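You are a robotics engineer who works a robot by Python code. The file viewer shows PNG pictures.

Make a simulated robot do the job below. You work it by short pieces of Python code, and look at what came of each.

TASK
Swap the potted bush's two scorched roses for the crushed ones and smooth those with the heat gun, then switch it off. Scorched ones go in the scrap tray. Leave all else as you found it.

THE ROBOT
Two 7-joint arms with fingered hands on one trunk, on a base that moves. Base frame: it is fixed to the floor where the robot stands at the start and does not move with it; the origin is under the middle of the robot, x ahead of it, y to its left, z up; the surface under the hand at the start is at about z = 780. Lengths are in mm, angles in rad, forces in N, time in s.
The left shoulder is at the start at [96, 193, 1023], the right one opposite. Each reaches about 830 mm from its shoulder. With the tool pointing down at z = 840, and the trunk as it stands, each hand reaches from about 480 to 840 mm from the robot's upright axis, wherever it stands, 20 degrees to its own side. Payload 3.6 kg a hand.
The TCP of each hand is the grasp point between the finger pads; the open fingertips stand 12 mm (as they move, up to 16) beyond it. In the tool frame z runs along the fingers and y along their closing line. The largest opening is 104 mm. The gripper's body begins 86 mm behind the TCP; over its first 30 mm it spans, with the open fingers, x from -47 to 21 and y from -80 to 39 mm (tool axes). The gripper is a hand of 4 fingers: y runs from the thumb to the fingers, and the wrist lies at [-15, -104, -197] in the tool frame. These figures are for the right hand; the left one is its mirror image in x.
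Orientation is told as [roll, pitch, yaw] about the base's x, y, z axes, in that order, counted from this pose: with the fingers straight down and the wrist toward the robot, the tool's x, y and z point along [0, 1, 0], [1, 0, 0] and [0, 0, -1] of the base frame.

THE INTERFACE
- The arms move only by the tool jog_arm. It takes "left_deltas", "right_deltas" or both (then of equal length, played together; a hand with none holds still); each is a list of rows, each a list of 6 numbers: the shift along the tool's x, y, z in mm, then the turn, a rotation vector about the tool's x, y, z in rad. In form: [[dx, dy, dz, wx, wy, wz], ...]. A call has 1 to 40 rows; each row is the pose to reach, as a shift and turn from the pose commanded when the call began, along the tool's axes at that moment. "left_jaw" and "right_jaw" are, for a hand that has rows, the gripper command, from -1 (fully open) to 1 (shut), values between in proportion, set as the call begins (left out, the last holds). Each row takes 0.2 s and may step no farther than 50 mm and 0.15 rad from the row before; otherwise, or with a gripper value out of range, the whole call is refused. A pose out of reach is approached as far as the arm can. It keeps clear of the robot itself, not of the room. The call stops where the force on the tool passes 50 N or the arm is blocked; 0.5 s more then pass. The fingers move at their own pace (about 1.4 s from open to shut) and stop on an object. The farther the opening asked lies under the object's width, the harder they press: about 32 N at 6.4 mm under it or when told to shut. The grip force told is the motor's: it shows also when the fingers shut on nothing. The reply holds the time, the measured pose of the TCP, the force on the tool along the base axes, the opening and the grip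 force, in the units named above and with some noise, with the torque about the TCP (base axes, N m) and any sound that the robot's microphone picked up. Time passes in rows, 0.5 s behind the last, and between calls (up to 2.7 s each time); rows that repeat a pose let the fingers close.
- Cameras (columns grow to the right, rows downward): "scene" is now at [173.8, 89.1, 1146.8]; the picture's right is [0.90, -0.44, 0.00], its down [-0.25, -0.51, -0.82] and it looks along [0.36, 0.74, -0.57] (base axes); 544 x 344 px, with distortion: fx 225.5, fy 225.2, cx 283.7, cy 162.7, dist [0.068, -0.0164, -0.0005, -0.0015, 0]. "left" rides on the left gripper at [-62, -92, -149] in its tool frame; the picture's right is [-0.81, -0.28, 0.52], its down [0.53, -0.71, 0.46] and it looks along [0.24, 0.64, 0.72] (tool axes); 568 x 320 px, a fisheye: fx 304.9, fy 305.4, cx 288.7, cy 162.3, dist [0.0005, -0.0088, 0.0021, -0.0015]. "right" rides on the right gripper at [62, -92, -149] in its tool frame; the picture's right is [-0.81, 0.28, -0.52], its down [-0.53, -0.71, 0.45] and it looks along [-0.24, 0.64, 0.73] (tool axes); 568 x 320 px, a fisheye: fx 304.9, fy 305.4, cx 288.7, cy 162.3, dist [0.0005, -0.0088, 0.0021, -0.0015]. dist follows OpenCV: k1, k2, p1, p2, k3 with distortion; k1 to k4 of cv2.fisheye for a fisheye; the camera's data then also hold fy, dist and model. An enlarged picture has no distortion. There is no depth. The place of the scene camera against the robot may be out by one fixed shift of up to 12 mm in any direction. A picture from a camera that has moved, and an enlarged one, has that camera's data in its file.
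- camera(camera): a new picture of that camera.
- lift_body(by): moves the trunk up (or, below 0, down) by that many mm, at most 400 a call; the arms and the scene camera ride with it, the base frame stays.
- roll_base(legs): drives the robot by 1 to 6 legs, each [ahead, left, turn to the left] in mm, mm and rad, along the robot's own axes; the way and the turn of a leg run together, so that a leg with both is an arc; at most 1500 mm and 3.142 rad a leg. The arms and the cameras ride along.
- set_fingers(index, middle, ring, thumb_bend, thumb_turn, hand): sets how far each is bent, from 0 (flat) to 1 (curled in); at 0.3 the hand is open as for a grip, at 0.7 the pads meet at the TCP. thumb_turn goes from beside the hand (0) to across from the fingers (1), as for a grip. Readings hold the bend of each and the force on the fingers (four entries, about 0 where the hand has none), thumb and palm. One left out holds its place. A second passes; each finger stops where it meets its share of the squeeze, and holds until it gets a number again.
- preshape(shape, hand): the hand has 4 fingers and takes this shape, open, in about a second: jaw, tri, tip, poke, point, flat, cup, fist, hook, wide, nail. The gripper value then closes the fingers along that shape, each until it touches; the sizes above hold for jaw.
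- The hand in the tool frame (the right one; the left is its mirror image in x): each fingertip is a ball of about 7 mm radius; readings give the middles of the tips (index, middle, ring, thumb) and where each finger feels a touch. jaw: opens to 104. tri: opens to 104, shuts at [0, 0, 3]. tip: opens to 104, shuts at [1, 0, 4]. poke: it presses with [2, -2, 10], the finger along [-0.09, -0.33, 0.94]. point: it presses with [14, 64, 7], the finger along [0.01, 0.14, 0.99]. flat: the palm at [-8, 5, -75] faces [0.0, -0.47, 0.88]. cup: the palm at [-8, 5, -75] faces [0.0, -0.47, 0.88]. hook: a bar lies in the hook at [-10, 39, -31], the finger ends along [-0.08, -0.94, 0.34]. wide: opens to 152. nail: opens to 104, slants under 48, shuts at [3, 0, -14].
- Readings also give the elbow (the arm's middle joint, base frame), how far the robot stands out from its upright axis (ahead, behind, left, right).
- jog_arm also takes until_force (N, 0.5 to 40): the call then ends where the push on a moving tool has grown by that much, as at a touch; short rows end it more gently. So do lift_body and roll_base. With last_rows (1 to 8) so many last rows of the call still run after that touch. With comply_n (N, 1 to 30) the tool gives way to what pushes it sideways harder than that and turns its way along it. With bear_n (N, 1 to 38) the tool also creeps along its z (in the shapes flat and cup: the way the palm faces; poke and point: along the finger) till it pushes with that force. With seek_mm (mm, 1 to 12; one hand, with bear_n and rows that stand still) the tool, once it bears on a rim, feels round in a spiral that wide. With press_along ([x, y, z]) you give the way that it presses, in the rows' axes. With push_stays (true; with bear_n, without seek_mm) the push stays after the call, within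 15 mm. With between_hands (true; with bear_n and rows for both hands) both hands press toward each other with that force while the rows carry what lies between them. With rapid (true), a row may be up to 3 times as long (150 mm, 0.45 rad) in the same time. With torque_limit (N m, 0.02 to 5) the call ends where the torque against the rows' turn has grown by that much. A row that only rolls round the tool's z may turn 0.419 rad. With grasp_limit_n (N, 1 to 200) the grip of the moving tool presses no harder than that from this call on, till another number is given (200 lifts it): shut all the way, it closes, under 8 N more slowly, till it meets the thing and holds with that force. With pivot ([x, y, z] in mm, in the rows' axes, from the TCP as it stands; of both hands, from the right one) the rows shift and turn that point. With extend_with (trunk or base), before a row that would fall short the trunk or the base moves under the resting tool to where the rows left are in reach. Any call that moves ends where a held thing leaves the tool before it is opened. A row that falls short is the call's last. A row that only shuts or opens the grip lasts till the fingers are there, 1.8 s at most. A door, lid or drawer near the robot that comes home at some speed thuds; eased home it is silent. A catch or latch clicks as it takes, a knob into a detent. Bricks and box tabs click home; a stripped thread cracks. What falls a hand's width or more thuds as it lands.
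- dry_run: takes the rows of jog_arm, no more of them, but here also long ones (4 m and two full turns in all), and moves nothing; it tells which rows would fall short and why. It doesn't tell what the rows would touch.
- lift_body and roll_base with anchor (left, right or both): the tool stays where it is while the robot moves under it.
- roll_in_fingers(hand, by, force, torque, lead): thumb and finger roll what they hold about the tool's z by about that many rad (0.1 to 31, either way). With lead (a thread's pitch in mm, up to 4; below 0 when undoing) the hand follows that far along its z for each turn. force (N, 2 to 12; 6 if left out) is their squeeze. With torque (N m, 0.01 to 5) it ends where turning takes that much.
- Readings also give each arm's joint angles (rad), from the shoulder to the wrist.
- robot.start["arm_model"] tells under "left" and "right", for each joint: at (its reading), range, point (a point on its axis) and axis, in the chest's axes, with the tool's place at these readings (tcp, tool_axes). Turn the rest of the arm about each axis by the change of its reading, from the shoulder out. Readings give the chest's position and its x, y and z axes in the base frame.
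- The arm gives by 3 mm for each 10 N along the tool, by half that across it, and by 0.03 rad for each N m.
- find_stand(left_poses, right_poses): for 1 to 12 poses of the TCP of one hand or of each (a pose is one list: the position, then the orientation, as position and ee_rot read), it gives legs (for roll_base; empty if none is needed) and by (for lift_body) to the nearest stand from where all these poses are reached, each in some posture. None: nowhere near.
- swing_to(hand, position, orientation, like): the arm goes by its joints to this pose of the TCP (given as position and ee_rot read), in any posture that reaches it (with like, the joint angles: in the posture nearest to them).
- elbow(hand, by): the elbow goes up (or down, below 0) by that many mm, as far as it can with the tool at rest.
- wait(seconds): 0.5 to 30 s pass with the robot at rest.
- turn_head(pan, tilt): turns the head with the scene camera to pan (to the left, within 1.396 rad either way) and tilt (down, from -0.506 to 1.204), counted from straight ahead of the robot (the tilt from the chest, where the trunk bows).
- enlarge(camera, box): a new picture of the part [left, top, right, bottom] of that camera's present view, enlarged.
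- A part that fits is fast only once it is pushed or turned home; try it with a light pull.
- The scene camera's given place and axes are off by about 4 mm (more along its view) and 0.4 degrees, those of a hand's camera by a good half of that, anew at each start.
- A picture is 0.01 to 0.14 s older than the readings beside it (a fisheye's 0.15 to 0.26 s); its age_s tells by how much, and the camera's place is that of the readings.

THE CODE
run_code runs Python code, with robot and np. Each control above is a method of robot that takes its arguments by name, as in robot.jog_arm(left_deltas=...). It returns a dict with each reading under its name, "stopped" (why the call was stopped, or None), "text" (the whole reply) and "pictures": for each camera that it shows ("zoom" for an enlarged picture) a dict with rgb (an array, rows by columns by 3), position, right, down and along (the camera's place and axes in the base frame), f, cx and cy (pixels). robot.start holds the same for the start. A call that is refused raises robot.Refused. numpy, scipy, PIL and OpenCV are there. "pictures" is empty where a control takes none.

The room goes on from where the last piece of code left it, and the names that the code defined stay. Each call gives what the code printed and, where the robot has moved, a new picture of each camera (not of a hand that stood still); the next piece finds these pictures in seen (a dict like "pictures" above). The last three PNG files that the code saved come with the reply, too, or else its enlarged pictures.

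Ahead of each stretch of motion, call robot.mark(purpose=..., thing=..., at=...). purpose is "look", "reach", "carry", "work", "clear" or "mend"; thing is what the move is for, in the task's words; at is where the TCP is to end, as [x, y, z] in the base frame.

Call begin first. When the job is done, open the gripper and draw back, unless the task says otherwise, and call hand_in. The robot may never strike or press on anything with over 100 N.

Request:
begin()

```text
The code runs in /workdir/runs/start0.
time_s: 0.0
left_position: [327.6, 473.8, 1023.4]
left_ee_rot: [0.002, 0.002, 0.001]
left_force: [-0.9, 0.2, 0.5]
left_moment: [0.02, -0.01, 0.01]
left_opening: 103.7
left_grasp_force: 0.0
left_shape: jaw
left_bend: [0.3, 0.3, 0.3, 0.3, 0.97]
left_finger forces: [0.1, 0.1, 0.0, 0.0, 0.0, 0.0]
left_fingertips: [[-6.2, 58.1, 3.1], [11.3, 59.1, 3.9], [27.6, 59.3, -0.1], [0.4, -58.9, 2.0]]
left_joint angles: [0.281, 1.299, 1.414, 1.983, 1.592, -1.984, 0.155]
left_elbow: [80.1, 502.8, 969.8]
right_position: [471.0, 46.9, 965.6]
right_ee_rot: [-0.001, -0.002, 0.0]
right_force: [-0.1, -0.1, 0.2]
right_moment: [-0.02, 0.01, -0.01]
right_opening: 103.6
right_grasp_force: 0.2
right_shape: jaw
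right_bend: [0.3, 0.3, 0.3, 0.3, 0.97]
right_finger forces: [0.0, 0.0, 0.0, 0.0, 0.0, 0.0]
right_fingertips: [[5.9, 57.7, 3.4], [-11.7, 58.8, 3.6], [-27.7, 58.5, -1.1], [-0.1, -59.1, 1.5]]
right_joint angles: [2.281, 0.227, -1.161, 1.988, -2.023, 2.002, -1.599]
right_elbow: [401.9, -237.8, 1055.1]
trunk travel left (down, up): [-250.0, 286.0]
robot x, y, heading: [0.2, -3.4, 0.001]
stands out: [547.0, 292.0, 577.0, 303.0]
chest position: [80.3, 0.7, 1033.7]
chest axes: [[0.8012, 0.0, -0.5984], [0.0, 1.0, 0.0], [0.5984, 0.0, 0.8012]]
head pan, tilt: [1.115, 0.606]
at 0 s; pictures: scene, right, left
```

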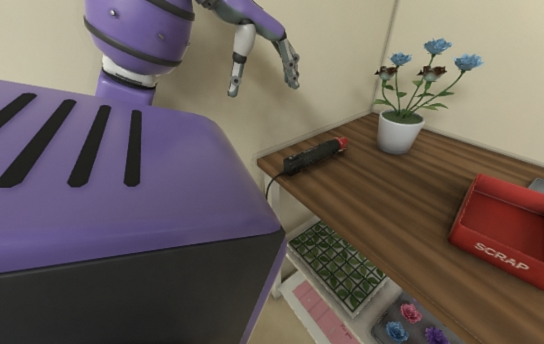

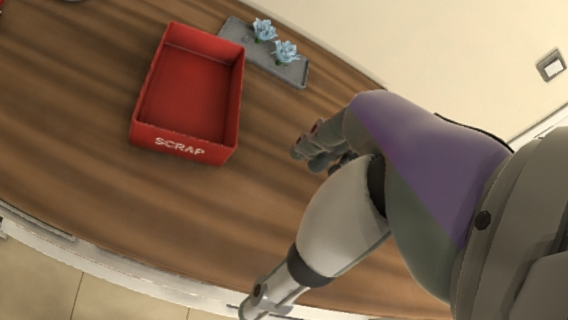

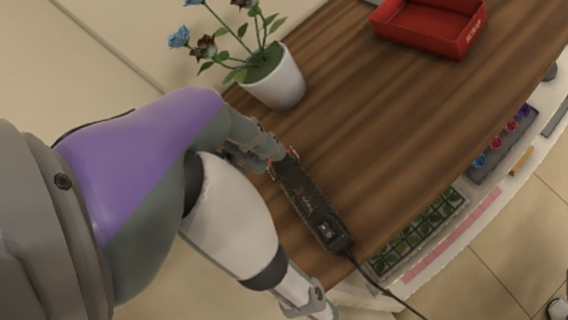

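```python
import numpy as np, cv2, os
from PIL import Image
print(robot.start.keys())
for k,v in robot.start['pictures'].items():
    print(k,{a:(b if a!='rgb' else b.shape) for a,b in v.items()})
print(robot.start['arm_model'])
r=robot.enlarge(camera='scene',box=[360,20,500,160])
print(r['text']); print({a:(b if a!='rgb' else b.shape) for a,b in r['pictures']['zoom'].items()})
r2=robot.enlarge(camera='scene',box=[250,110,370,210])
r3=robot.enlarge(camera='right',box=[200,0,330,100])
```

```text
dict_keys(['stopped', 'text', 'time_s', 'left_position', 'left_ee_rot', 'left_force', 'left_moment', 'left_opening', 'left_grasp_force', 'left_shape', 'left_bend', 'left_finger forces', 'left_fingertips', 'left_joint angles', 'left_elbow', 'right_position', 'right_ee_rot', 'right_force', 'right_moment', 'right_opening', 'right_grasp_force', 'right_shape', 'right_bend', 'right_finger forces', 'right_fingertips', 'right_joint angles', 'right_elbow', 'trunk travel left (down, up)', 'robot x, y, heading', 'stands out', 'chest position', 'chest axes', 'head pan, tilt', 'pictures', 'arm_model'])
scene {'position': array([ 173.8,   89.1, 1146.8]), 'right': array([ 0.898, -0.44 ,  0.   ]), 'down': array([-0.2502, -0.5106, -0.8226]), 'along': array([ 0.362 ,  0.7387, -0.5686]), 'f': 225.5, 'cx': 283.7, 'cy': 162.7, 'fy': 225.2, 'dist': array([ 0.068 , -0.0164, -0.0005, -0.0015,  0.    ]), 'model': 'radial', 'age_s': 0.029, 'rgb': (344, 544, 3)}
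right {'position': array([ 379.9,  105.4, 1114. ]), 'right': array([ 0.276 , -0.8097,  0.5179]), 'down': array([-0.7129, -0.5339, -0.4548]), 'along': array([ 0.6447, -0.2438, -0.7245]), 'f': 304.9, 'cx': 288.7, 'cy': 162.3, 'fy': 305.4, 'dist': array([ 0.0005, -0.0088,  0.0021, -0.0015]), 'model': 'fisheye', 'age_s': 0.206, 'rgb': (320, 568, 3)}
left {'position': array([ 234.8,  412.3, 1171.3]), 'right': array([-0.2736, -0.8106, -0.5179]), 'down': array([-0.7138,  0.532 , -0.4556]), 'along': array([ 0.6448,  0.245 , -0.7241]), 'f': 304.9, 'cx': 288.7, 'cy': 162.3, 'fy': 305.4, 'dist': array([ 0.0005, -0.0088,  0.0021, -0.0015]), 'model': 'fisheye', 'age_s': 0.253, 'rgb': (320, 568, 3)}
{'left': {'at': [0.28013, 1.29783, 1.41441, 1.98234, 1.59122, -1.98531, 0.15481], 'range': [[-1.15192, 2.96706], [-0.40143, 2.56563], [-2.56563, 2.56563], [0.03491, 2.51327], [-2.86234, 2.86234], [-2.00713, 2.00713], [-3.00197, 3.00197]], 'point': [[20.0, 124.6, 0.0], [20.0, 192.6, 0.0], [27.0, 282.7, -24.2], [40.0, 500.8, -52.9], [28.3, 516.7, 41.7], [2.1, 489.0, 233.8], [54.9, 489.0, 218.5]], 'axis': [[0.0, -1.0, 0.0], [0.961, 0.0, 0.2765], [-0.0745, -0.963, 0.259], [0.9908, -0.042, 0.1289], [0.1336, 0.1411, -0.9809], [-0.0432, -0.988, -0.148], [-0.9601, 0.0001, 0.2798]], 'slides': [False, False, False, False, False, False, False], 'tcp': [203.8, 474.0, 138.3], 'tool_axes': [[0.0001, 1.0, 0.0001], [0.8012, -0.0001, 0.5984], [0.5984, 0.0, -0.8012]]}, 'right': {'at': [2.28097, 0.22619, -1.16099, 1.98776, -2.02319, 2.00207, -1.59942], 'range': [[-1.15192, 2.96706], [-0.40143, 2.56563], [-2.56563, 2.56563], [0.03491, 2.51327], [-2.86234, 2.86234], [-2.00713, 2.00713], [-3.00197, 3.00197]], 'point': [[20.0, -124.6, 0.0], [20.0, -192.6, 0.0], [89.2, -213.6, 59.5], [247.5, -236.5, 211.0], [229.6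, -148.2, 246.1], [152.4, 29.6, 273.8], [205.3, 29.6, 258.5]], 'axis': [[0.0, -1.0, 0.0], [0.652, 0.0, -0.7582], [0.7389, -0.2242, 0.6354], [-0.6658, -0.3883, 0.6372], [-0.3943, 0.9081, 0.1414], [-0.2788, 0.0285, -0.9599], [0.9603, 0.0001, -0.2789]], 'slides': [False, False, False, False, False, False, False], 'tcp': [354.2, 44.6, 178.4], 'tool_axes': [[-0.0001, 1.0, -0.0002], [0.8007, 0.0002, 0.5991], [0.5991, -0.0001, -0.8007]]}}
2.53 times; it has an f, cx and cy of its own
{'position': array([ 173.8,   89.1, 1146.8]), 'right': array([ 0.898, -0.44 ,  0.   ]), 'down': array([-0.2502, -0.5106, -0.8226]), 'along': array([ 0.362 ,  0.7387, -0.5686]), 'f': 571.6, 'cx': -85.4, 'cy': 351.9, 'age_s': 0.029, 'rgb': (346, 544, 3)}
at 0 s; pictures: 002_zoom.png, 003_zoom.png, 004_zoom.png
```

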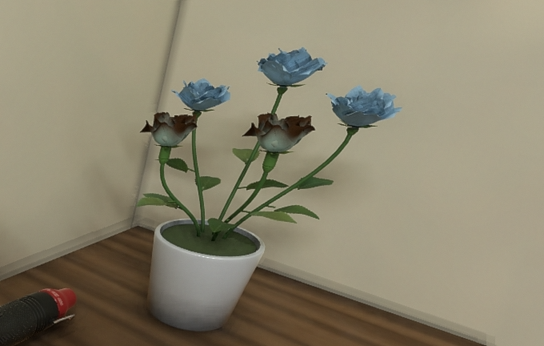

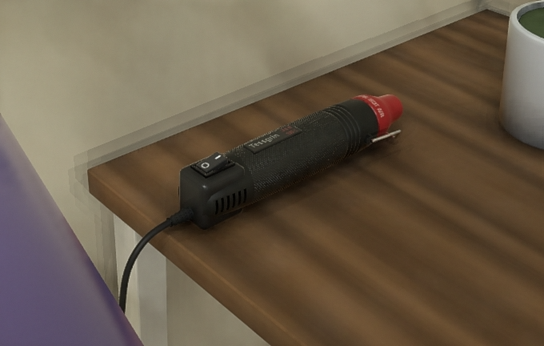

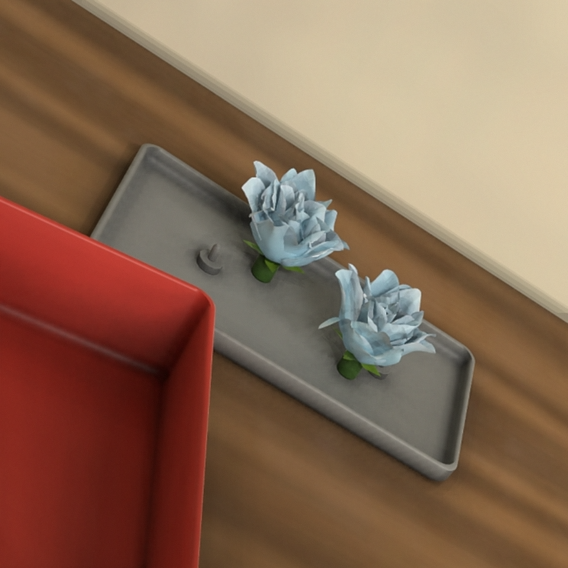

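```python
Z={}
def zoom(cam,box,name=None):
    r=robot.enlarge(camera=cam,box=box)
    p=r['pictures']['zoom']
    if name: Z[name]=p
    return p
def save(p,fn,scale=1):
    im=Image.fromarray(np.asarray(p['rgb'] if isinstance(p,dict) else p).astype(np.uint8))
    if scale!=1: im=im.resize((int(im.width*scale),int(im.height*scale)),Image.LANCZOS)
    im.save(fn)
def ray(p,u,v):
    f=p['f']; fy=p.get('fy',f)
    m=p.get('model')
    if m=='fisheye':
        K=np.array([[f,0,p['cx']],[0,fy,p['cy']],[0,0,1.]])
        xy=cv2.fisheye.undistortPoints(np.array([[[u,v]]],float),K,np.array(p['dist'],float).reshape(4,1))[0,0]
    elif m=='radial':
        K=np.array([[f,0,p['cx']],[0,fy,p['cy']],[0,0,1.]])
        xy=cv2.undistortPoints(np.array([[[u,v]]],float),K,np.array(p['dist'],float))[0,0]
    else:
        xy=np.array([(u-p['cx'])/f,(v-p['cy'])/fy])
    d=xy[0]*np.array(p['right'])+xy[1]*np.array(p['down'])+np.array(p['along'])
    return np.array(p['position'],float),d/np.linalg.norm(d)
def onz(p,u,v,z):
    o,d=ray(p,u,v); return o+d*(z-o[2])/d[2]
def tri(*obs):
    A=np.zeros((3,3));b=np.zeros(3);R=[]
    for p,u,v in obs:
        o,d=ray(p,u,v);M=np.eye(3)-np.outer(d,d);A+=M;b+=M@o;R.append((o,d))
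    X=np.linalg.solve(A,b)
    return X,[round(float(np.linalg.norm(np.cross(X-o,d))),1) for o,d in R]
def proj(p,X):
    X=np.array(X,float)-np.array(p['position'])
    c=np.array([X@p['right'],X@p['down'],X@p['along']])
    f=p['f']; fy=p.get('fy',f); m=p.get('model')
    K=np.array([[f,0,p['cx']],[0,fy,p['cy']],[0,0,1.]])
    if m=='fisheye':
        r=np.hypot(c[0],c[1]);th=np.arctan2(r,c[2]);k=p['dist']
        td=th*(1+k[0]*th**2+k[1]*th**4+k[2]*th**6+k[3]*th**8)
        return np.array([f*td*c[0]/r+p['cx'],fy*td*c[1]/r+p['cy']])
    if m=='radial':
        return cv2.projectPoints(c.reshape(1,1,3),np.zeros(3),np.zeros(3),K,np.array(p['dist'],float))[0].ravel()
    return np.array([f*c[0]/c[2]+p['cx'],fy*c[1]/c[2]+p['cy']])
np.set_printoptions(precision=1,suppress=True)
Z['s_bush']=r['pictures']['zoom'];Z['s_gun']=r2['pictures']['zoom'];Z['r_tray']=r3['pictures']['zoom']
S0=robot.start['pictures']
zoom('left',[150,0,310,120],'l_bush')
zoom('left',[250,130,380,270],'l_gun')
zoom('scene',[370,55,455,110],'s_scor')
```

```text
at 0 s; pictures: 005_zoom.png, 006_zoom.png, 007_zoom.png
```

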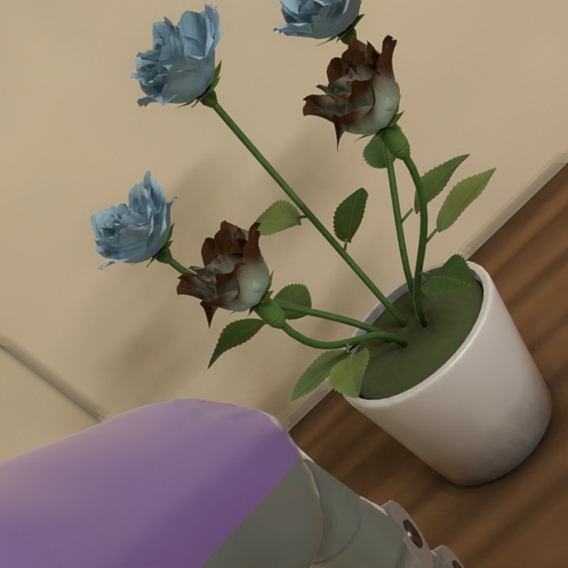

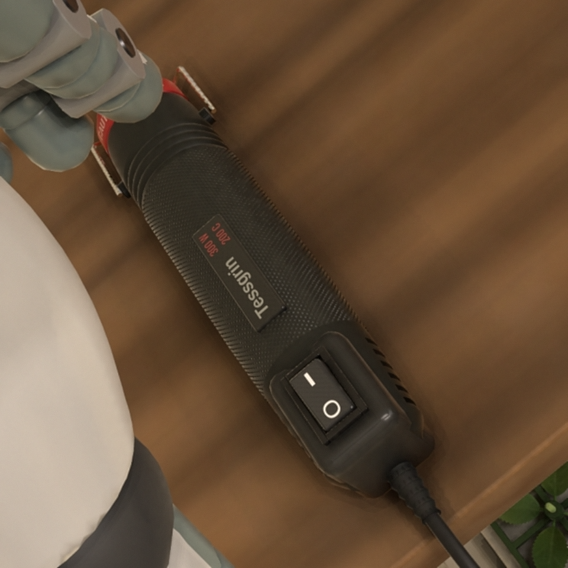

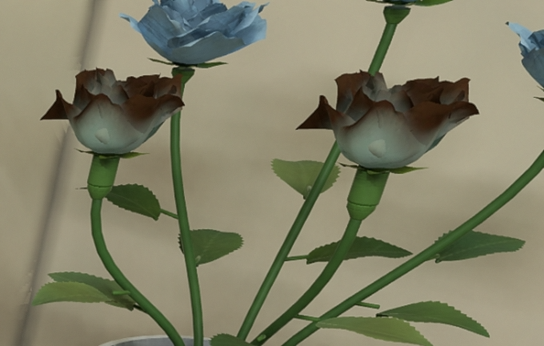

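```python
s,l=Z['s_scor'],Z['l_bush']
print('A hip bottom',tri((s,97,198),(l,284,325)))
print('A hip top',tri((s,107,156),(l,262,304)))
print('B hip bottom',tri((s,356,218),(l,407,158)))
print('B hip top',tri((s,374,171),(l,388,129)))
print('A head',tri((s,115,105),(l,228,268)))
print('B head',tri((s,388,110),(l,358,85)))
sb=Z['s_bush']
print('blue1 hip',tri((sb,197,113),(l,165,256)))
print('blue2 hip',tri((sb,282,89),(l,209,99)))
print('blue3 hip',tri((sb,352,130),(l,348,35)))
print('pot centre',tri((sb,208,241),(l,415,335)))
g,lg=Z['s_gun'],Z['l_gun']
print('switch O',tri((g,205,166),(lg,331,408)))
print('switch I',tri((g,217,157),(lg,309,379)))
print('cord',tri((g,190,214),(lg,401,472)))
print('label T',tri((g,251,147),(lg,262,310)))
print('stand R',tri((g,400,131),(lg,180,68)))
for uv in [(88,170),(487,10),(270,345)]: print('table',onz(g,*uv,780))
R=S0['right']
for uv in [(130,143),(222,165),(168,22),(245,47),(232,16),(309,58),(303,88)]: print(uv,onz(R,*uv,780),onz(R,*uv,830))
t=Z['r_tray']
for uv in [(208,265),(264,272),(348,369)]: print(uv,onz(t,*uv,785),onz(t,*uv,795))
zoom('scene',[430,160,544,290],'s_scrap')
zoom('scene',[270,200,470,344],'s_shelf')
zoom('right',[240,10,310,75],'r_roses')
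```

```text
A hip bottom (array([688.2, 531.8, 961.6]), [1.5, 1.5])
A hip top (array([687.8, 532. , 978.5]), [2.4, 2.4])
B hip bottom (array([714.2, 432.4, 976.4]), [2.1, 2.1])
B hip top (array([713.9, 431.7, 993.6]), [2.6, 2.6])
A head (array([ 686. ,  531.6, 1001.2]), [0.4, 0.4])
B head (array([ 710.1,  431.5, 1017.1]), [1.3, 1.3])
blue1 hip (array([777.1, 577. , 995.7]), [2.1, 2.1])
blue2 hip (array([ 806.9,  504.5, 1030.4]), [2.1, 2.1])
blue3 hip (array([ 813.8,  424.7, 1005.9]), [1.7, 1.7])
pot centre (array([746.3, 491.7, 876.9]), [1.2, 1.2])
switch O (array([399.6, 512. , 829.6]), [0.6, 0.6])
switch I (array([410.6, 514.1, 833.1]), [0.6, 0.6])
cord (array([385.3, 508.6, 792.2]), [1.0, 1.0])
label T (array([445.1, 522.1, 828. ]), [0.2, 0.2])
stand R (array([595.1, 524.9, 800.2]), [1.5, 1.5])
table [344.  616.3 780. ]
table [901.  731.9 780. ]
table [377.5 377.6 780. ]
(130, 143) [560.6 192.6 780. ] [533.6 179.6 830. ]
(222, 165) [608.3  78.3 780. ] [574.1  82.3 830. ]
(168, 22) [794.9 292.9 780. ] [732.8 264.8 830. ]
(245, 47) [857.1 155.  780. ] [785.6 147.6 830. ]
(232, 16) [924.6 220.  780. ] [843.  202.9 830. ]
(309, 58) [961.9  35.7 780. ] [874.8  46.1 830. ]
(303, 88) [855.2  20.  780. ] [784.1  32.8 830. ]
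(208, 265) [865.7 163.6 785. ] [850.9 161.9 795. ]
(264, 272) [888.8 142.5 785. ] [873.3 141.4 795. ]
(348, 369) [866.5  85.6 785. ] [851.7  86.2 795. ]
at 0 s; pictures: 008_zoom.png, 009_zoom.png, 010_zoom.png
```

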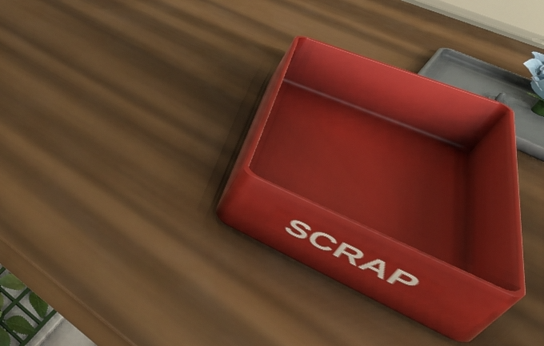

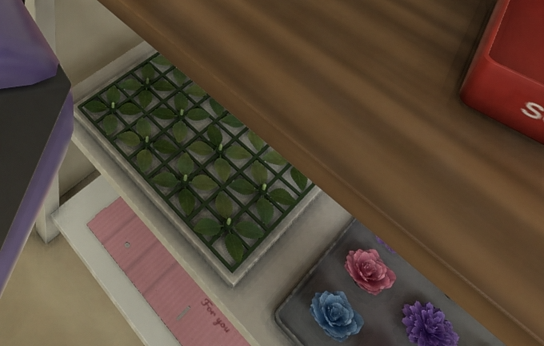

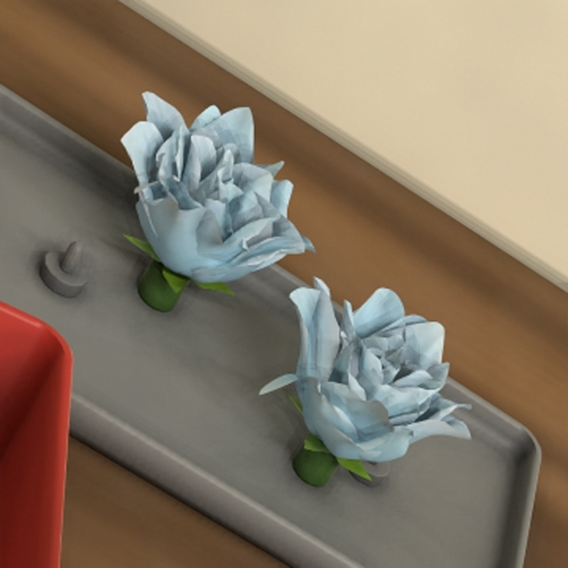

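```python
robot.mark(purpose='look',thing='crushed roses and scrap tray')
r=robot.turn_head(pan=0.3,tilt=0.0)
print(r['text'])
```

```text
time_s: 1.5
left_position: [327.6, 473.8, 1023.4]
left_ee_rot: [0.002, 0.002, 0.001]
left_force: [0.8, 0.0, 0.0]
left_moment: [-0.01, 0.01, 0.0]
left_opening: 103.7
left_grasp_force: 0.1
left_shape: jaw
left_bend: [0.3, 0.3, 0.3, 0.3, 0.97]
left_finger forces: [0.0, 0.0, 0.1, 0.0, 0.0, 0.1]
left_fingertips: [[-6.2, 58.1, 3.1], [11.3, 59.1, 3.9], [27.6, 59.3, -0.1], [0.4, -58.9, 2.0]]
left_joint angles: [0.281, 1.299, 1.414, 1.983, 1.592, -1.984, 0.155]
left_elbow: [80.1, 502.8, 969.8]
right_position: [471.0, 46.9, 965.6]
right_ee_rot: [-0.001, 0.0, 0.0]
right_force: [-0.3, 1.5, 0.2]
right_moment: [0.02, 0.0, -0.01]
right_opening: 103.6
right_grasp_force: 0.1
right_shape: jaw
right_bend: [0.3, 0.3, 0.3, 0.3, 0.97]
right_finger forces: [0.0, 0.1, 0.0, 0.0, 0.1, 0.0]
right_fingertips: [[5.9, 57.7, 3.4], [-11.7, 58.8, 3.6], [-27.7, 58.5, -1.1], [-0.1, -59.1, 1.5]]
right_joint angles: [2.281, 0.227, -1.161, 1.988, -2.023, 2.002, -1.599]
right_elbow: [401.9, -237.8, 1055.1]
trunk travel left (down, up): [-250.0, 286.0]
robot x, y, heading: [0.2, -3.4, 0.001]
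stands out: [547.0, 292.0, 577.0, 303.0]
chest position: [80.3, 0.7, 1033.7]
chest axes: [[0.8012, 0.0, -0.5984], [0.0, 1.0, 0.0], [0.5984, 0.0, 0.8012]]
head pan, tilt: [0.302, 0.0]
at 2 s; pictures: scene
```

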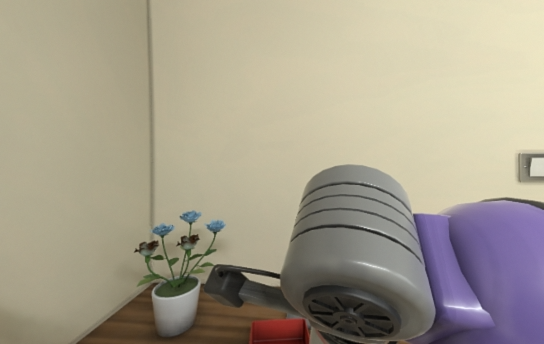

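```python
S1=dict(seen)
print({a:(b if a!='rgb' else b.shape) for a,b in seen['scene'].items()})
def vline(obs):
    A=[];b=[]
    for p,u,v in obs:
        o,d=ray(p,u,v); n=np.array([-d[1],d[0]]);n/=np.linalg.norm(n);A.append(n);b.append(n@o[:2])
    return np.linalg.lstsq(np.array(A),np.array(b),rcond=None)[0]
print('corner',vline([(sb,182,0),(sb,140,200),(l,0,340),(l,105,420)]))
L=S0['left']
for uv in [(350,263),(400,230),(450,185),(500,128),(540,75),(565,40)]: print('front edge L',onz(L,*uv,780))
for uv in [(0,200),(75,238),(190,278),(300,305)]: print('front edge R',onz(R,*uv,780))
for uv in [(240,2),(300,32),(385,90)]: print('back edge R',onz(R,*uv,780))
sc=Z['s_scrap']
print('scrap FL top',tri((sc,246,168),(R,133,121)))
print('scrap FR top',tri((sc,524,292),(R,235,148)))
print('scrap BL top',tri((sc,300,38),(R,169,22)))
print('scrap BR top',tri((sc,511,106),(R,245,47)))
print('peg',tri((sc,501,96),(Z['r_roses'],75,245)))
print('grey BL',tri((sc,440,49),(t,147,145)))
save(S0['left'],'a.png',2);save(S0['right'],'b.png',2);save(S0['scene'],'c.png',2)
```

```text
{'position': array([ 228.8,   30.7, 1210. ]), 'right': array([ 0.3, -1. ,  0. ]), 'down': array([-0.,  0., -1.]), 'along': array([ 1. ,  0.3, -0. ]), 'f': 225.5, 'cx': 283.7, 'cy': 162.7, 'fy': 225.2, 'dist': array([ 0.1, -0. , -0. , -0. ,  0. ]), 'model': 'radial', 'age_s': 0.032, 'rgb': (344, 544, 3)}
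corner [906.2 748.5]
front edge L [368.5 514.1 780. ]
front edge L [374.8 433.2 780. ]
front edge L [391.1 343.8 780. ]
front edge L [417.9 231.7 780. ]
front edge L [447.4 107.  780. ]
front edge L [469.6  -1.  780. ]
front edge R [406.1 280.  780. ]
front edge R [427.  180.6 780. ]
front edge R [456.7  51.  780. ]
front edge R [485.7 -89.9 780. ]
back edge R [994.3 234.5 780. ]
back edge R [1038.2   83.3  780. ]
back edge R [1077.2 -184.5  780. ]
scrap FL top (array([549.7, 192.3, 843.9]), [3.3, 3.3])
scrap FR top (array([587.7,  81.2, 851.2]), [0.4, 0.4])
scrap BL top (array([711.5, 255.2, 848.9]), [1.7, 1.7])
scrap BR top (array([749.8, 145.3, 855. ]), [1.4, 1.4])
peg (array([836.6, 162.1, 814.8]), [1.3, 1.3])
grey BL (array([872.6, 213. , 811.2]), [2.7, 2.7])
at 2 s; pictures: a.png, b.png, c.png
```

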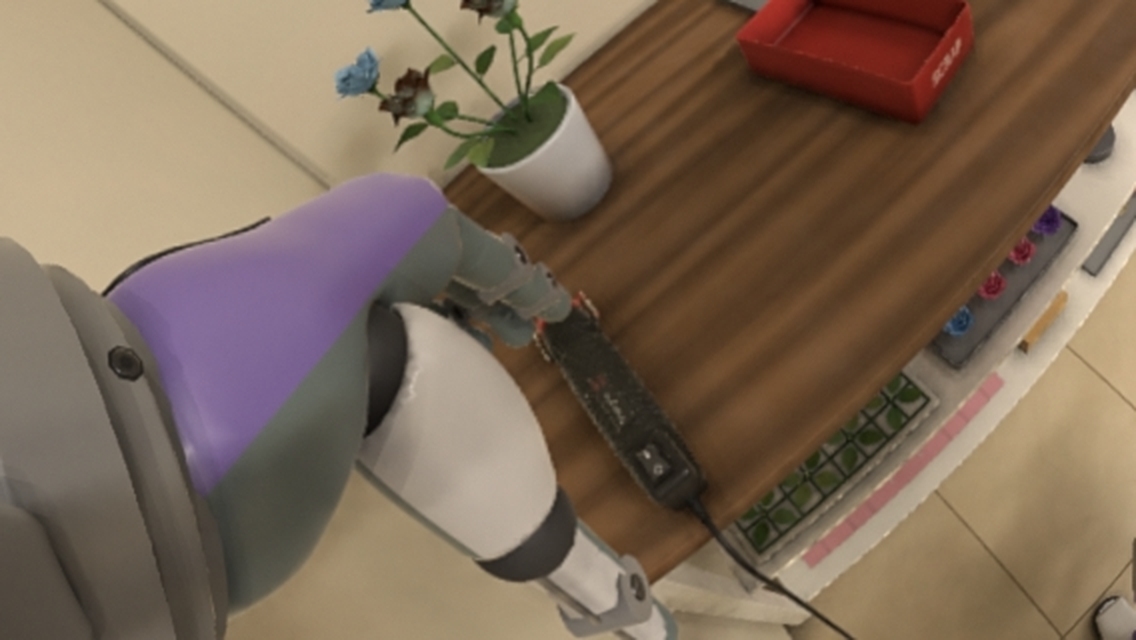

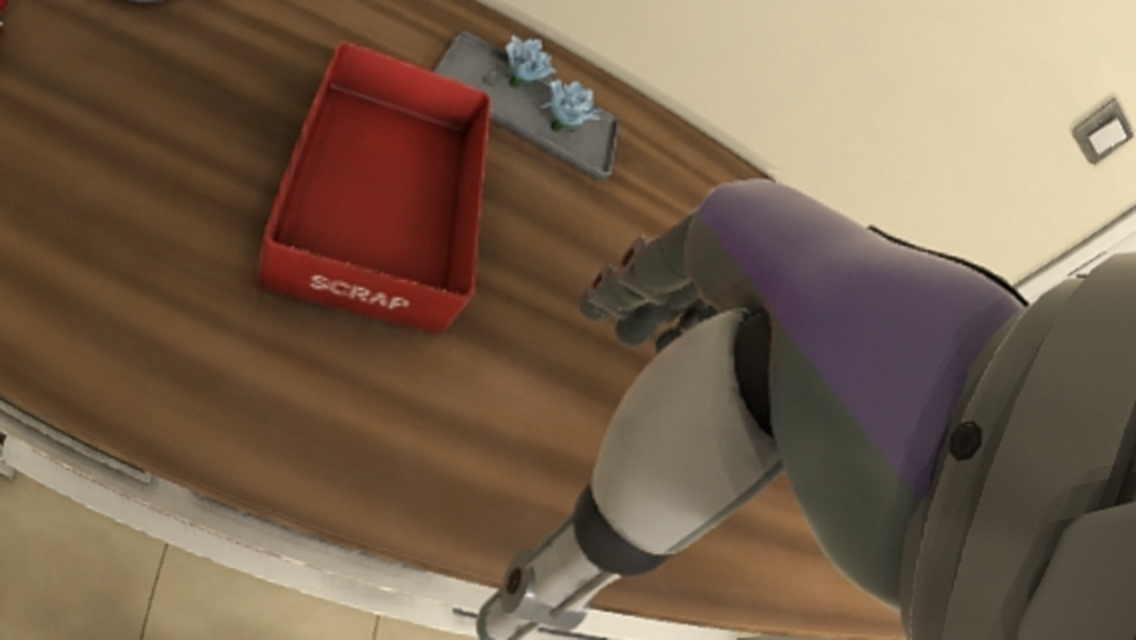

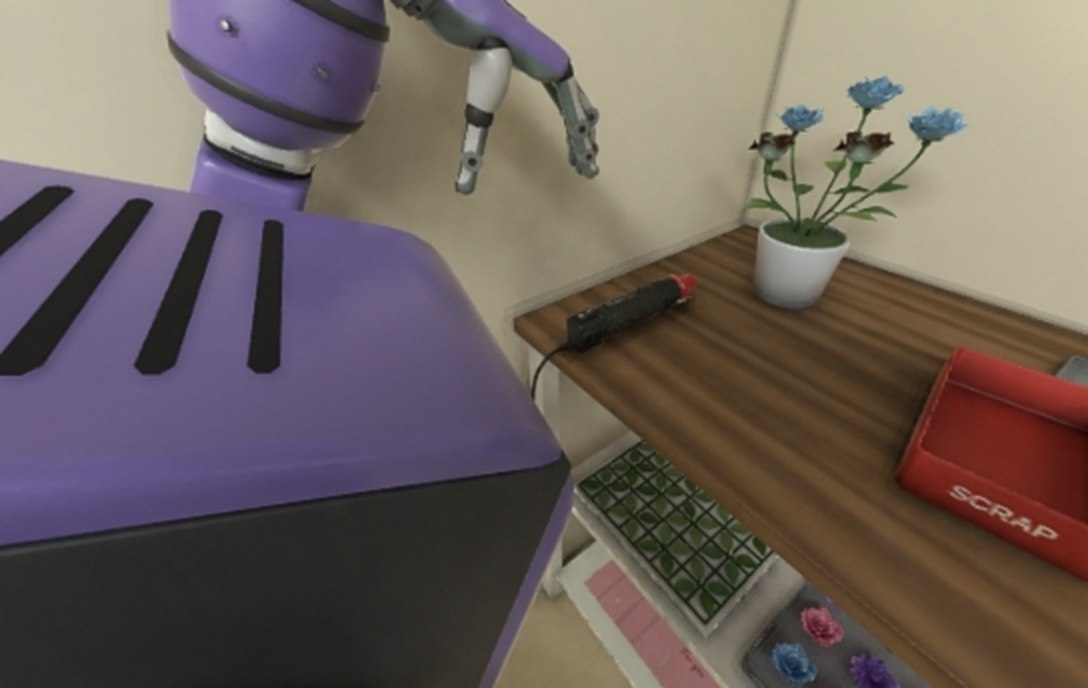

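```python
robot.mark(purpose='look',thing='floor and heat gun cord')
r=robot.turn_head(pan=0.6,tilt=1.15)
p=robot.camera(camera='scene')['pictures']['scene']; S2=p
np.set_printoptions(precision=3,suppress=True)
print({a:(b if a!='rgb' else b.shape) for a,b in p.items()})
save(p,'a.png',2)
q=zoom('left',[400,200,568,320],'l_floor'); save(q,'b.png')
print(onz(L,558,310,100),onz(L,558,310,200))
```

```text
{'position': array([ 183.8,   36.8, 1100.9]), 'right': array([ 0.566, -0.825,  0.   ]), 'down': array([-0.753, -0.516, -0.408]), 'along': array([ 0.337,  0.231, -0.913]), 'f': 225.5, 'cx': 283.7, 'cy': 162.7, 'fy': 225.2, 'dist': array([ 0.068, -0.016, -0.001, -0.002,  0.   ]), 'model': 'radial', 'age_s': 0.03, 'rgb': (344, 544, 3)}
[ 60.516 122.707 100.   ] [ 76.784 149.739 200.   ]
at 3 s; pictures: scene, a.png, b.png
```

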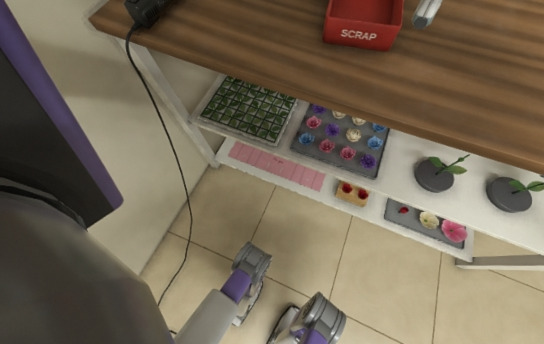

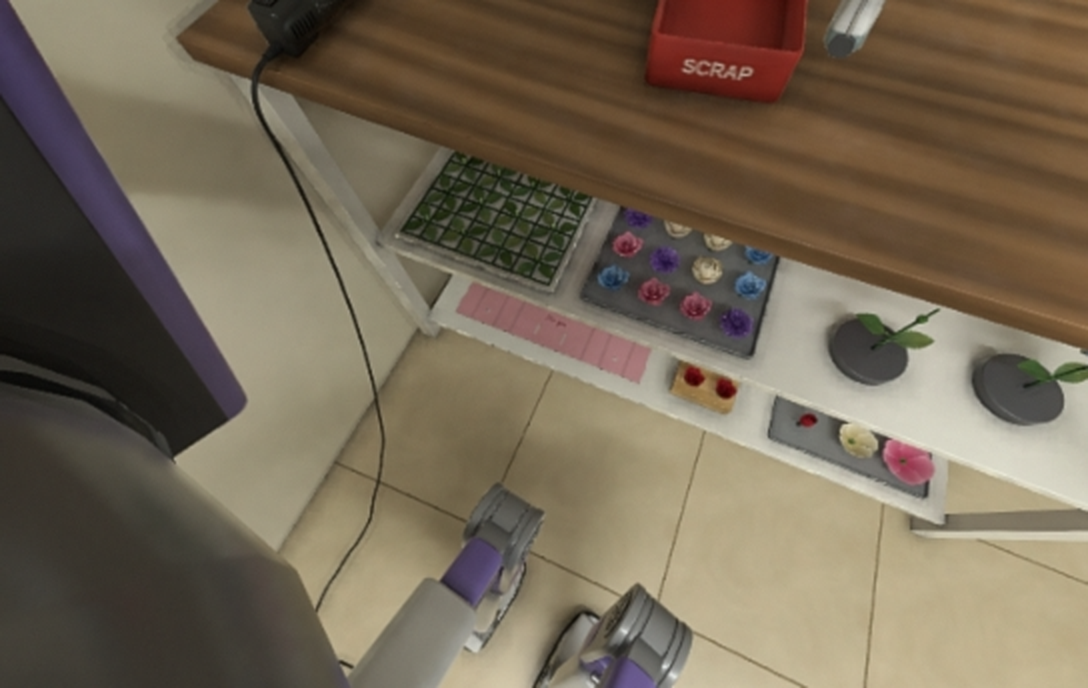

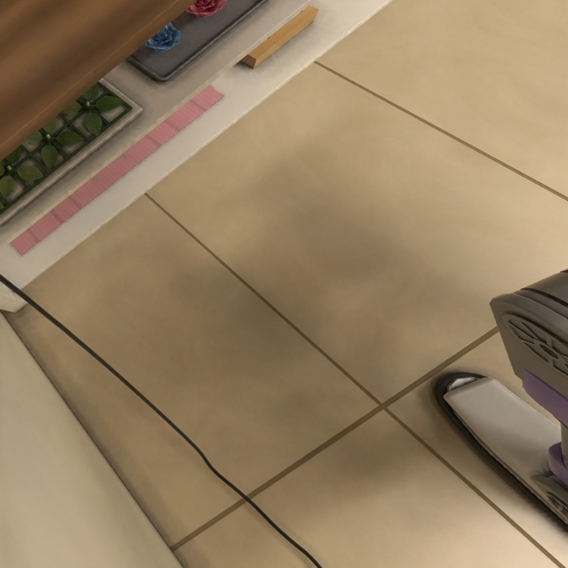

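```python
np.set_printoptions(precision=1,suppress=True)
from scipy.spatial.transform import Rotation as Rot
from scipy.optimize import least_squares
TH=0.206
U=np.array([np.cos(TH),np.sin(TH),0]);V=np.array([-np.sin(TH),np.cos(TH),0]);UP=np.array([0,0,1.])
def uv(p): p=np.array(p,float);return np.array([p@U,p@V,p[2]])
def xy(u,v,z): return u*U+v*V+z*UP
for px in [(420,328),(335,462),(280,553)]: print('wall foot',uv(onz(S2,px[0]/2,px[1]/2,0)))
lf=Z['l_floor']
for px in [(0,312),(175,550)]: print('wall foot L',uv(onz(lf,*px,0)))
print('table corner',uv(tri((S2,178/2,38/2),(g,88,170))[0]))
for px in [(178,38),(600,195),(1088,318)]: print('edge',uv(onz(S2,px[0]/2,px[1]/2,780)))
print('knee',tri((S2,500/2,484/2),(lf,492,300)))
print('toe L',onz(lf,440,380,20))
print('leg foot',uv(onz(S2,430/2,333/2,0)),uv(onz(S2,915/2,530/2,0)))
for px in [(372,515),(317,605)]: print('cord',uv(onz(S2,px[0]/2,px[1]/2,3)))
AM=robot.start['arm_model']
R0=np.array([[0,1,0],[1,0,0],[0,0,-1.]]).T
def rpy2R(e): return Rot.from_euler('xyz',e).as_matrix()@R0
def R2rpy(Rm): return Rot.from_matrix(Rm@R0.T).as_euler('xyz')
def fk(h,q,chest):
    m=AM[h];Rm=np.eye(3);t=np.zeros(3);pts=[];axs=[]
    for i in range(7):
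        a=np.array(m['axis'][i],float);a/=np.linalg.norm(a);p=np.array(m['point'][i],float)
        pts.append(Rm@p+t);axs.append(Rm@a)
        Ri=Rot.from_rotvec(a*(q[i]-m['at'][i])).as_matrix()
        t=t+Rm@(p-Ri@p);Rm=Rm@Ri
    cp,cR=chest
    tcp=cp+cR@(Rm@np.array(m['tcp'])+t);Rt=cR@Rm@np.array(m['tool_axes']).T
    return tcp,Rt,np.array([cp+cR@p for p in pts]),np.array([cR@a for a in axs])
def chest_of(r): return np.array(r['chest position'],float),np.array(r['chest axes'],float).T
for h in ['left','right']:
    tcp,Rt,pts,axs=fk(h,r[h+'_joint angles'],chest_of(r));print(h,tcp,R2rpy(Rt));print(pts)
def yawR(a): return rpy2R([0,0,a])
def pose(p,Rm): return [float(x) for x in p]+[float(x) for x in R2rpy(Rm)]
RP=[pose(xy(782,380,1000),yawR(TH+1.1)),pose(xy(782,380,1060),yawR(TH+1.1)),pose(xy(787,277,1015),yawR(TH+1.0)),pose(xy(671,31,860),yawR(TH+.5)),pose(xy(871,-39,825),yawR(TH+.3)),pose(xy(845,-90,825),yawR(TH+.3)),pose(xy(590,418,805),yawR(TH+1.57)),pose(xy(501,419,835),yawR(TH+1.2))]
print(robot.find_stand(right_poses=RP)['text'])
```

```text
wall foot [484.9 545.    0. ]
wall foot [116.2 549.5   0. ]
wall foot [-80.  545.2   0. ]
wall foot L [494.7 554.1   0. ]
wall foot L [118.1 547.8   0. ]
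table corner [448.1 508.8 798.3]
edge [462.7 539.4 780. ]
edge [448.5  75.9 780. ]
edge [ 474.7 -302.1  780. ]
knee (array([179.1, 146.7, 428.7]), [1.3, 1.3])
toe L [ 91.8 122.8  20. ]
leg foot [482.4 513.7   0. ] [ 484.2 -689.7    0. ]
cord [ 52.4 407.8   3. ]
cord [-128.3  415.7    3. ]
left [ 326.7  474.3 1023.1] [ 0. -0. -0.]
[[  96.3  125.3 1021.7]
 [  96.3  193.3 1021.7]
 [  87.5  283.4  998.2]
 [  80.9  501.6  967.7]
 [ 128.1  517.3 1050.5]
 [ 221.9  489.2 1220.1]
 [ 255.2  489.2 1176.3]]
right [470.9  45.  964.7] [ 0. -0. -0.]
[[  96.3 -123.9 1021.7]
 [  96.3 -191.9 1021.7]
 [ 187.4 -213.  1028. ]
 [ 404.8 -236.1 1054.7]
 [ 411.5 -147.8 1093.5]
 [ 366.4   30.1 1161.9]
 [ 399.6   30.1 1118. ]]
legs: [[150.0, 300.0, 0.0], [0.0, 0.0, 0.524]]
by: 100.0
at 3 s; pictures: scene
```

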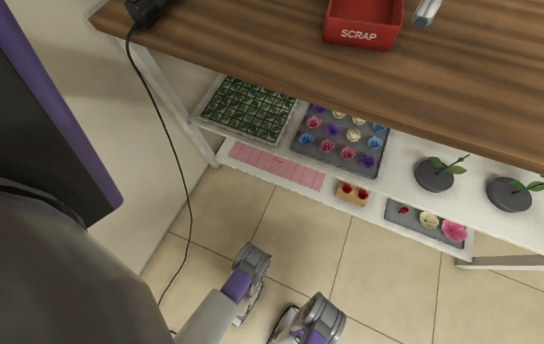

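```python
def brief(r,hs=('left','right')):
    print('t',r['time_s'],'stopped',r['stopped'])
    for h in hs:
        print(h,'pos',r[h+'_position'],'rot',np.round(r[h+'_ee_rot'],3).tolist(),'F',r[h+'_force'],'M',np.round(r[h+'_moment'],2).tolist(),'open',r[h+'_opening'],'grip',r[h+'_grasp_force'])
        print('   q',np.round(r[h+'_joint angles'],2).tolist(),'elbow',r[h+'_elbow'],'uv',uv(r[h+'_elbow']))
    known=('left_','right_','time_s','trunk travel','robot x','stands out','chest ','head pan')
    for ln in r['text'].split('\n'):
        if not ln.startswith(known): print('  >>',ln)
robot.mark(purpose='reach',thing='scorched rose',at=[528,474,1193])
r=robot.roll_base(legs=[[200,0,0]]);brief(r)
if r['stopped'] is None:
    r=robot.lift_body(by=170);brief(r)
    r=robot.turn_head(pan=0.85,tilt=0.55)
    print(r['text'])
```

```text
t 5.2 stopped None
left pos [528.2, 473.3, 1022.2] rot [0.002, 0.002, 0.001] F [0.2, -0.2, -0.7] M [-0.02, 0.0, 0.0] open 103.7 grip 0.1
   q [0.28, 1.3, 1.41, 1.98, 1.59, -1.98, 0.16] elbow [281.8, 501.0, 967.9] uv [378.3 432.8 967.9]
right pos [672.4, 44.7, 965.2] rot [-0.001, 0.0, 0.002] F [0.2, -0.6, -0.6] M [0.02, 0.02, 0.0] open 103.7 grip 0.1
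   q [2.28, 0.23, -1.16, 1.99, -2.02, 2.0, -1.6] elbow [607.3, -236.5, 1055.8] uv [ 546.1 -355.7 1055.8]
t 7.9 stopped None
left pos [529.6, 474.0, 1192.7] rot [0.002, 0.0, 0.003] F [-0.8, 0.2, -1.1] M [-0.01, 0.01, -0.01] open 103.7 grip 0.0
   q [0.51, 1.33, 1.01, 1.92, 1.51, -2.01, 0.16] elbow [289.6, 500.9, 1134.0] uv [ 385.9  431.1 1134. ]
right pos [674.0, 44.3, 1134.2] rot [-0.004, 0.001, -0.001] F [-0.4, -0.4, -0.4] M [0.01, 0.04, 0.01] open 103.7 grip 0.0
   q [2.28, 0.28, -1.35, 1.88, -1.91, 1.78, -1.62] elbow [567.5, -249.9, 1265.4] uv [ 504.4 -360.7 1265.4]
time_s: 9.3
left_position: [528.8, 474.7, 1194.4]
left_ee_rot: [0.002, 0.0, 0.003]
left_force: [-0.7, -0.3, -0.4]
left_moment: [0.01, 0.01, 0.02]
left_opening: 103.7
left_grasp_force: 0.2
left_shape: jaw
left_bend: [0.3, 0.3, 0.3, 0.3, 0.97]
left_finger forces: [0.0, 0.0, 0.0, 0.1, 0.0, 0.0]
left_fingertips: [[-6.2, 58.1, 3.1], [11.3, 59.1, 3.9], [27.6, 59.3, -0.1], [0.4, -58.9, 2.0]]
left_joint angles: [0.51, 1.328, 1.014, 1.922, 1.508, -2.007, 0.157]
left_elbow: [286.7, 501.2, 1134.3]
right_position: [673.6, 45.2, 1134.9]
right_ee_rot: [-0.002, 0.0, -0.001]
right_force: [0.7, 0.1, -0.4]
right_moment: [-0.01, 0.0, 0.01]
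right_opening: 103.7
right_grasp_force: 0.1
right_shape: jaw
right_bend: [0.3, 0.3, 0.3, 0.3, 0.97]
right_finger forces: [0.1, 0.0, 0.0, 0.1, 0.0, 0.1]
right_fingertips: [[5.9, 57.7, 3.4], [-11.7, 58.8, 3.6], [-27.7, 58.5, -1.1], [-0.1, -59.1, 1.5]]
right_joint angles: [2.281, 0.281, -1.347, 1.881, -1.911, 1.784, -1.621]
right_elbow: [568.4, -251.4, 1268.1]
trunk travel left (down, up): [-420.0, 116.0]
robot x, y, heading: [204.9, 2.1, 0.001]
stands out: [546.0, 260.0, 577.0, 310.0]
chest position: [251.7, -0.3, 1194.1]
chest axes: [[0.8937, 0.0007, -0.4486], [-0.0008, 1.0, 0.0], [0.4486, 0.0003, 0.8937]]
head pan, tilt: [0.85, 0.548]
at 9 s; pictures: scene, right, left
```

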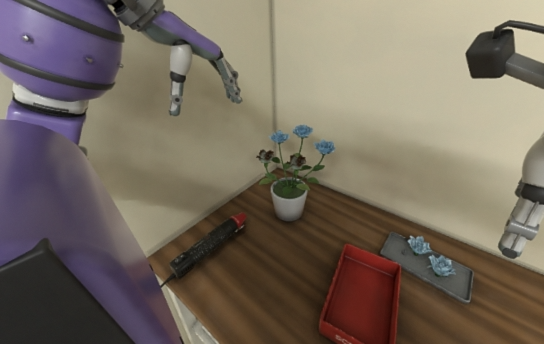

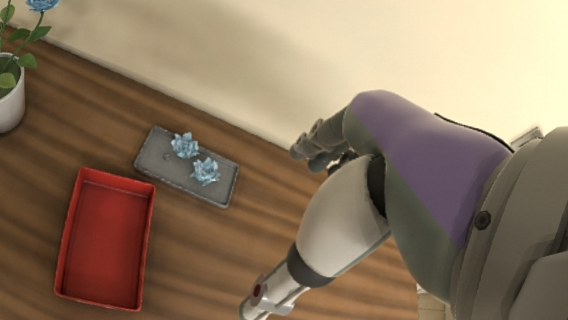

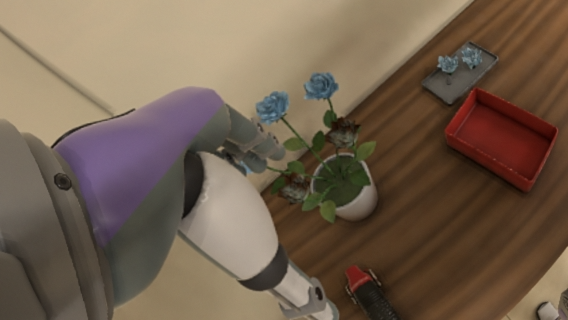

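```python
S3=dict(seen)
print(seen['scene']['position'],seen['left']['position'],seen['right']['position'])
def zoomat(cam,X,half,name=None,ref=None):
    p=ref if ref is not None else robot.camera(camera=cam)['pictures'][cam]
    c=proj(p,X);H,W=p['rgb'].shape[:2]
    hx=half; hy=half if cam!='scene' else half*344/544
    box=[c[0]-hx,c[1]-hy,c[0]+hx,c[1]+hy]
    box=[int(round(max(0,box[0]))),int(round(max(0,box[1]))),int(round(min(W,box[2]))),int(round(min(H,box[3])))]
    return zoom(cam,box,name)
a=zoomat('scene',[700,482,990],45,'s2_scor');save(a,'a.png',2)
b=zoomat('left',[700,482,990],55,'l2_scor');save(b,'b.png',2)
c=zoomat('scene',[860,490,1030],45,'s2_blue')
c=zoomat('left',[800,500,1030],60,'l2_blue');save(c,'c.png',2)
```

```text
[ 358.8   76.1 1320.8] [ 437.2  412.8 1341.1] [ 582.5  106.  1283. ]
at 9 s; pictures: a.png, b.png, c.png
```

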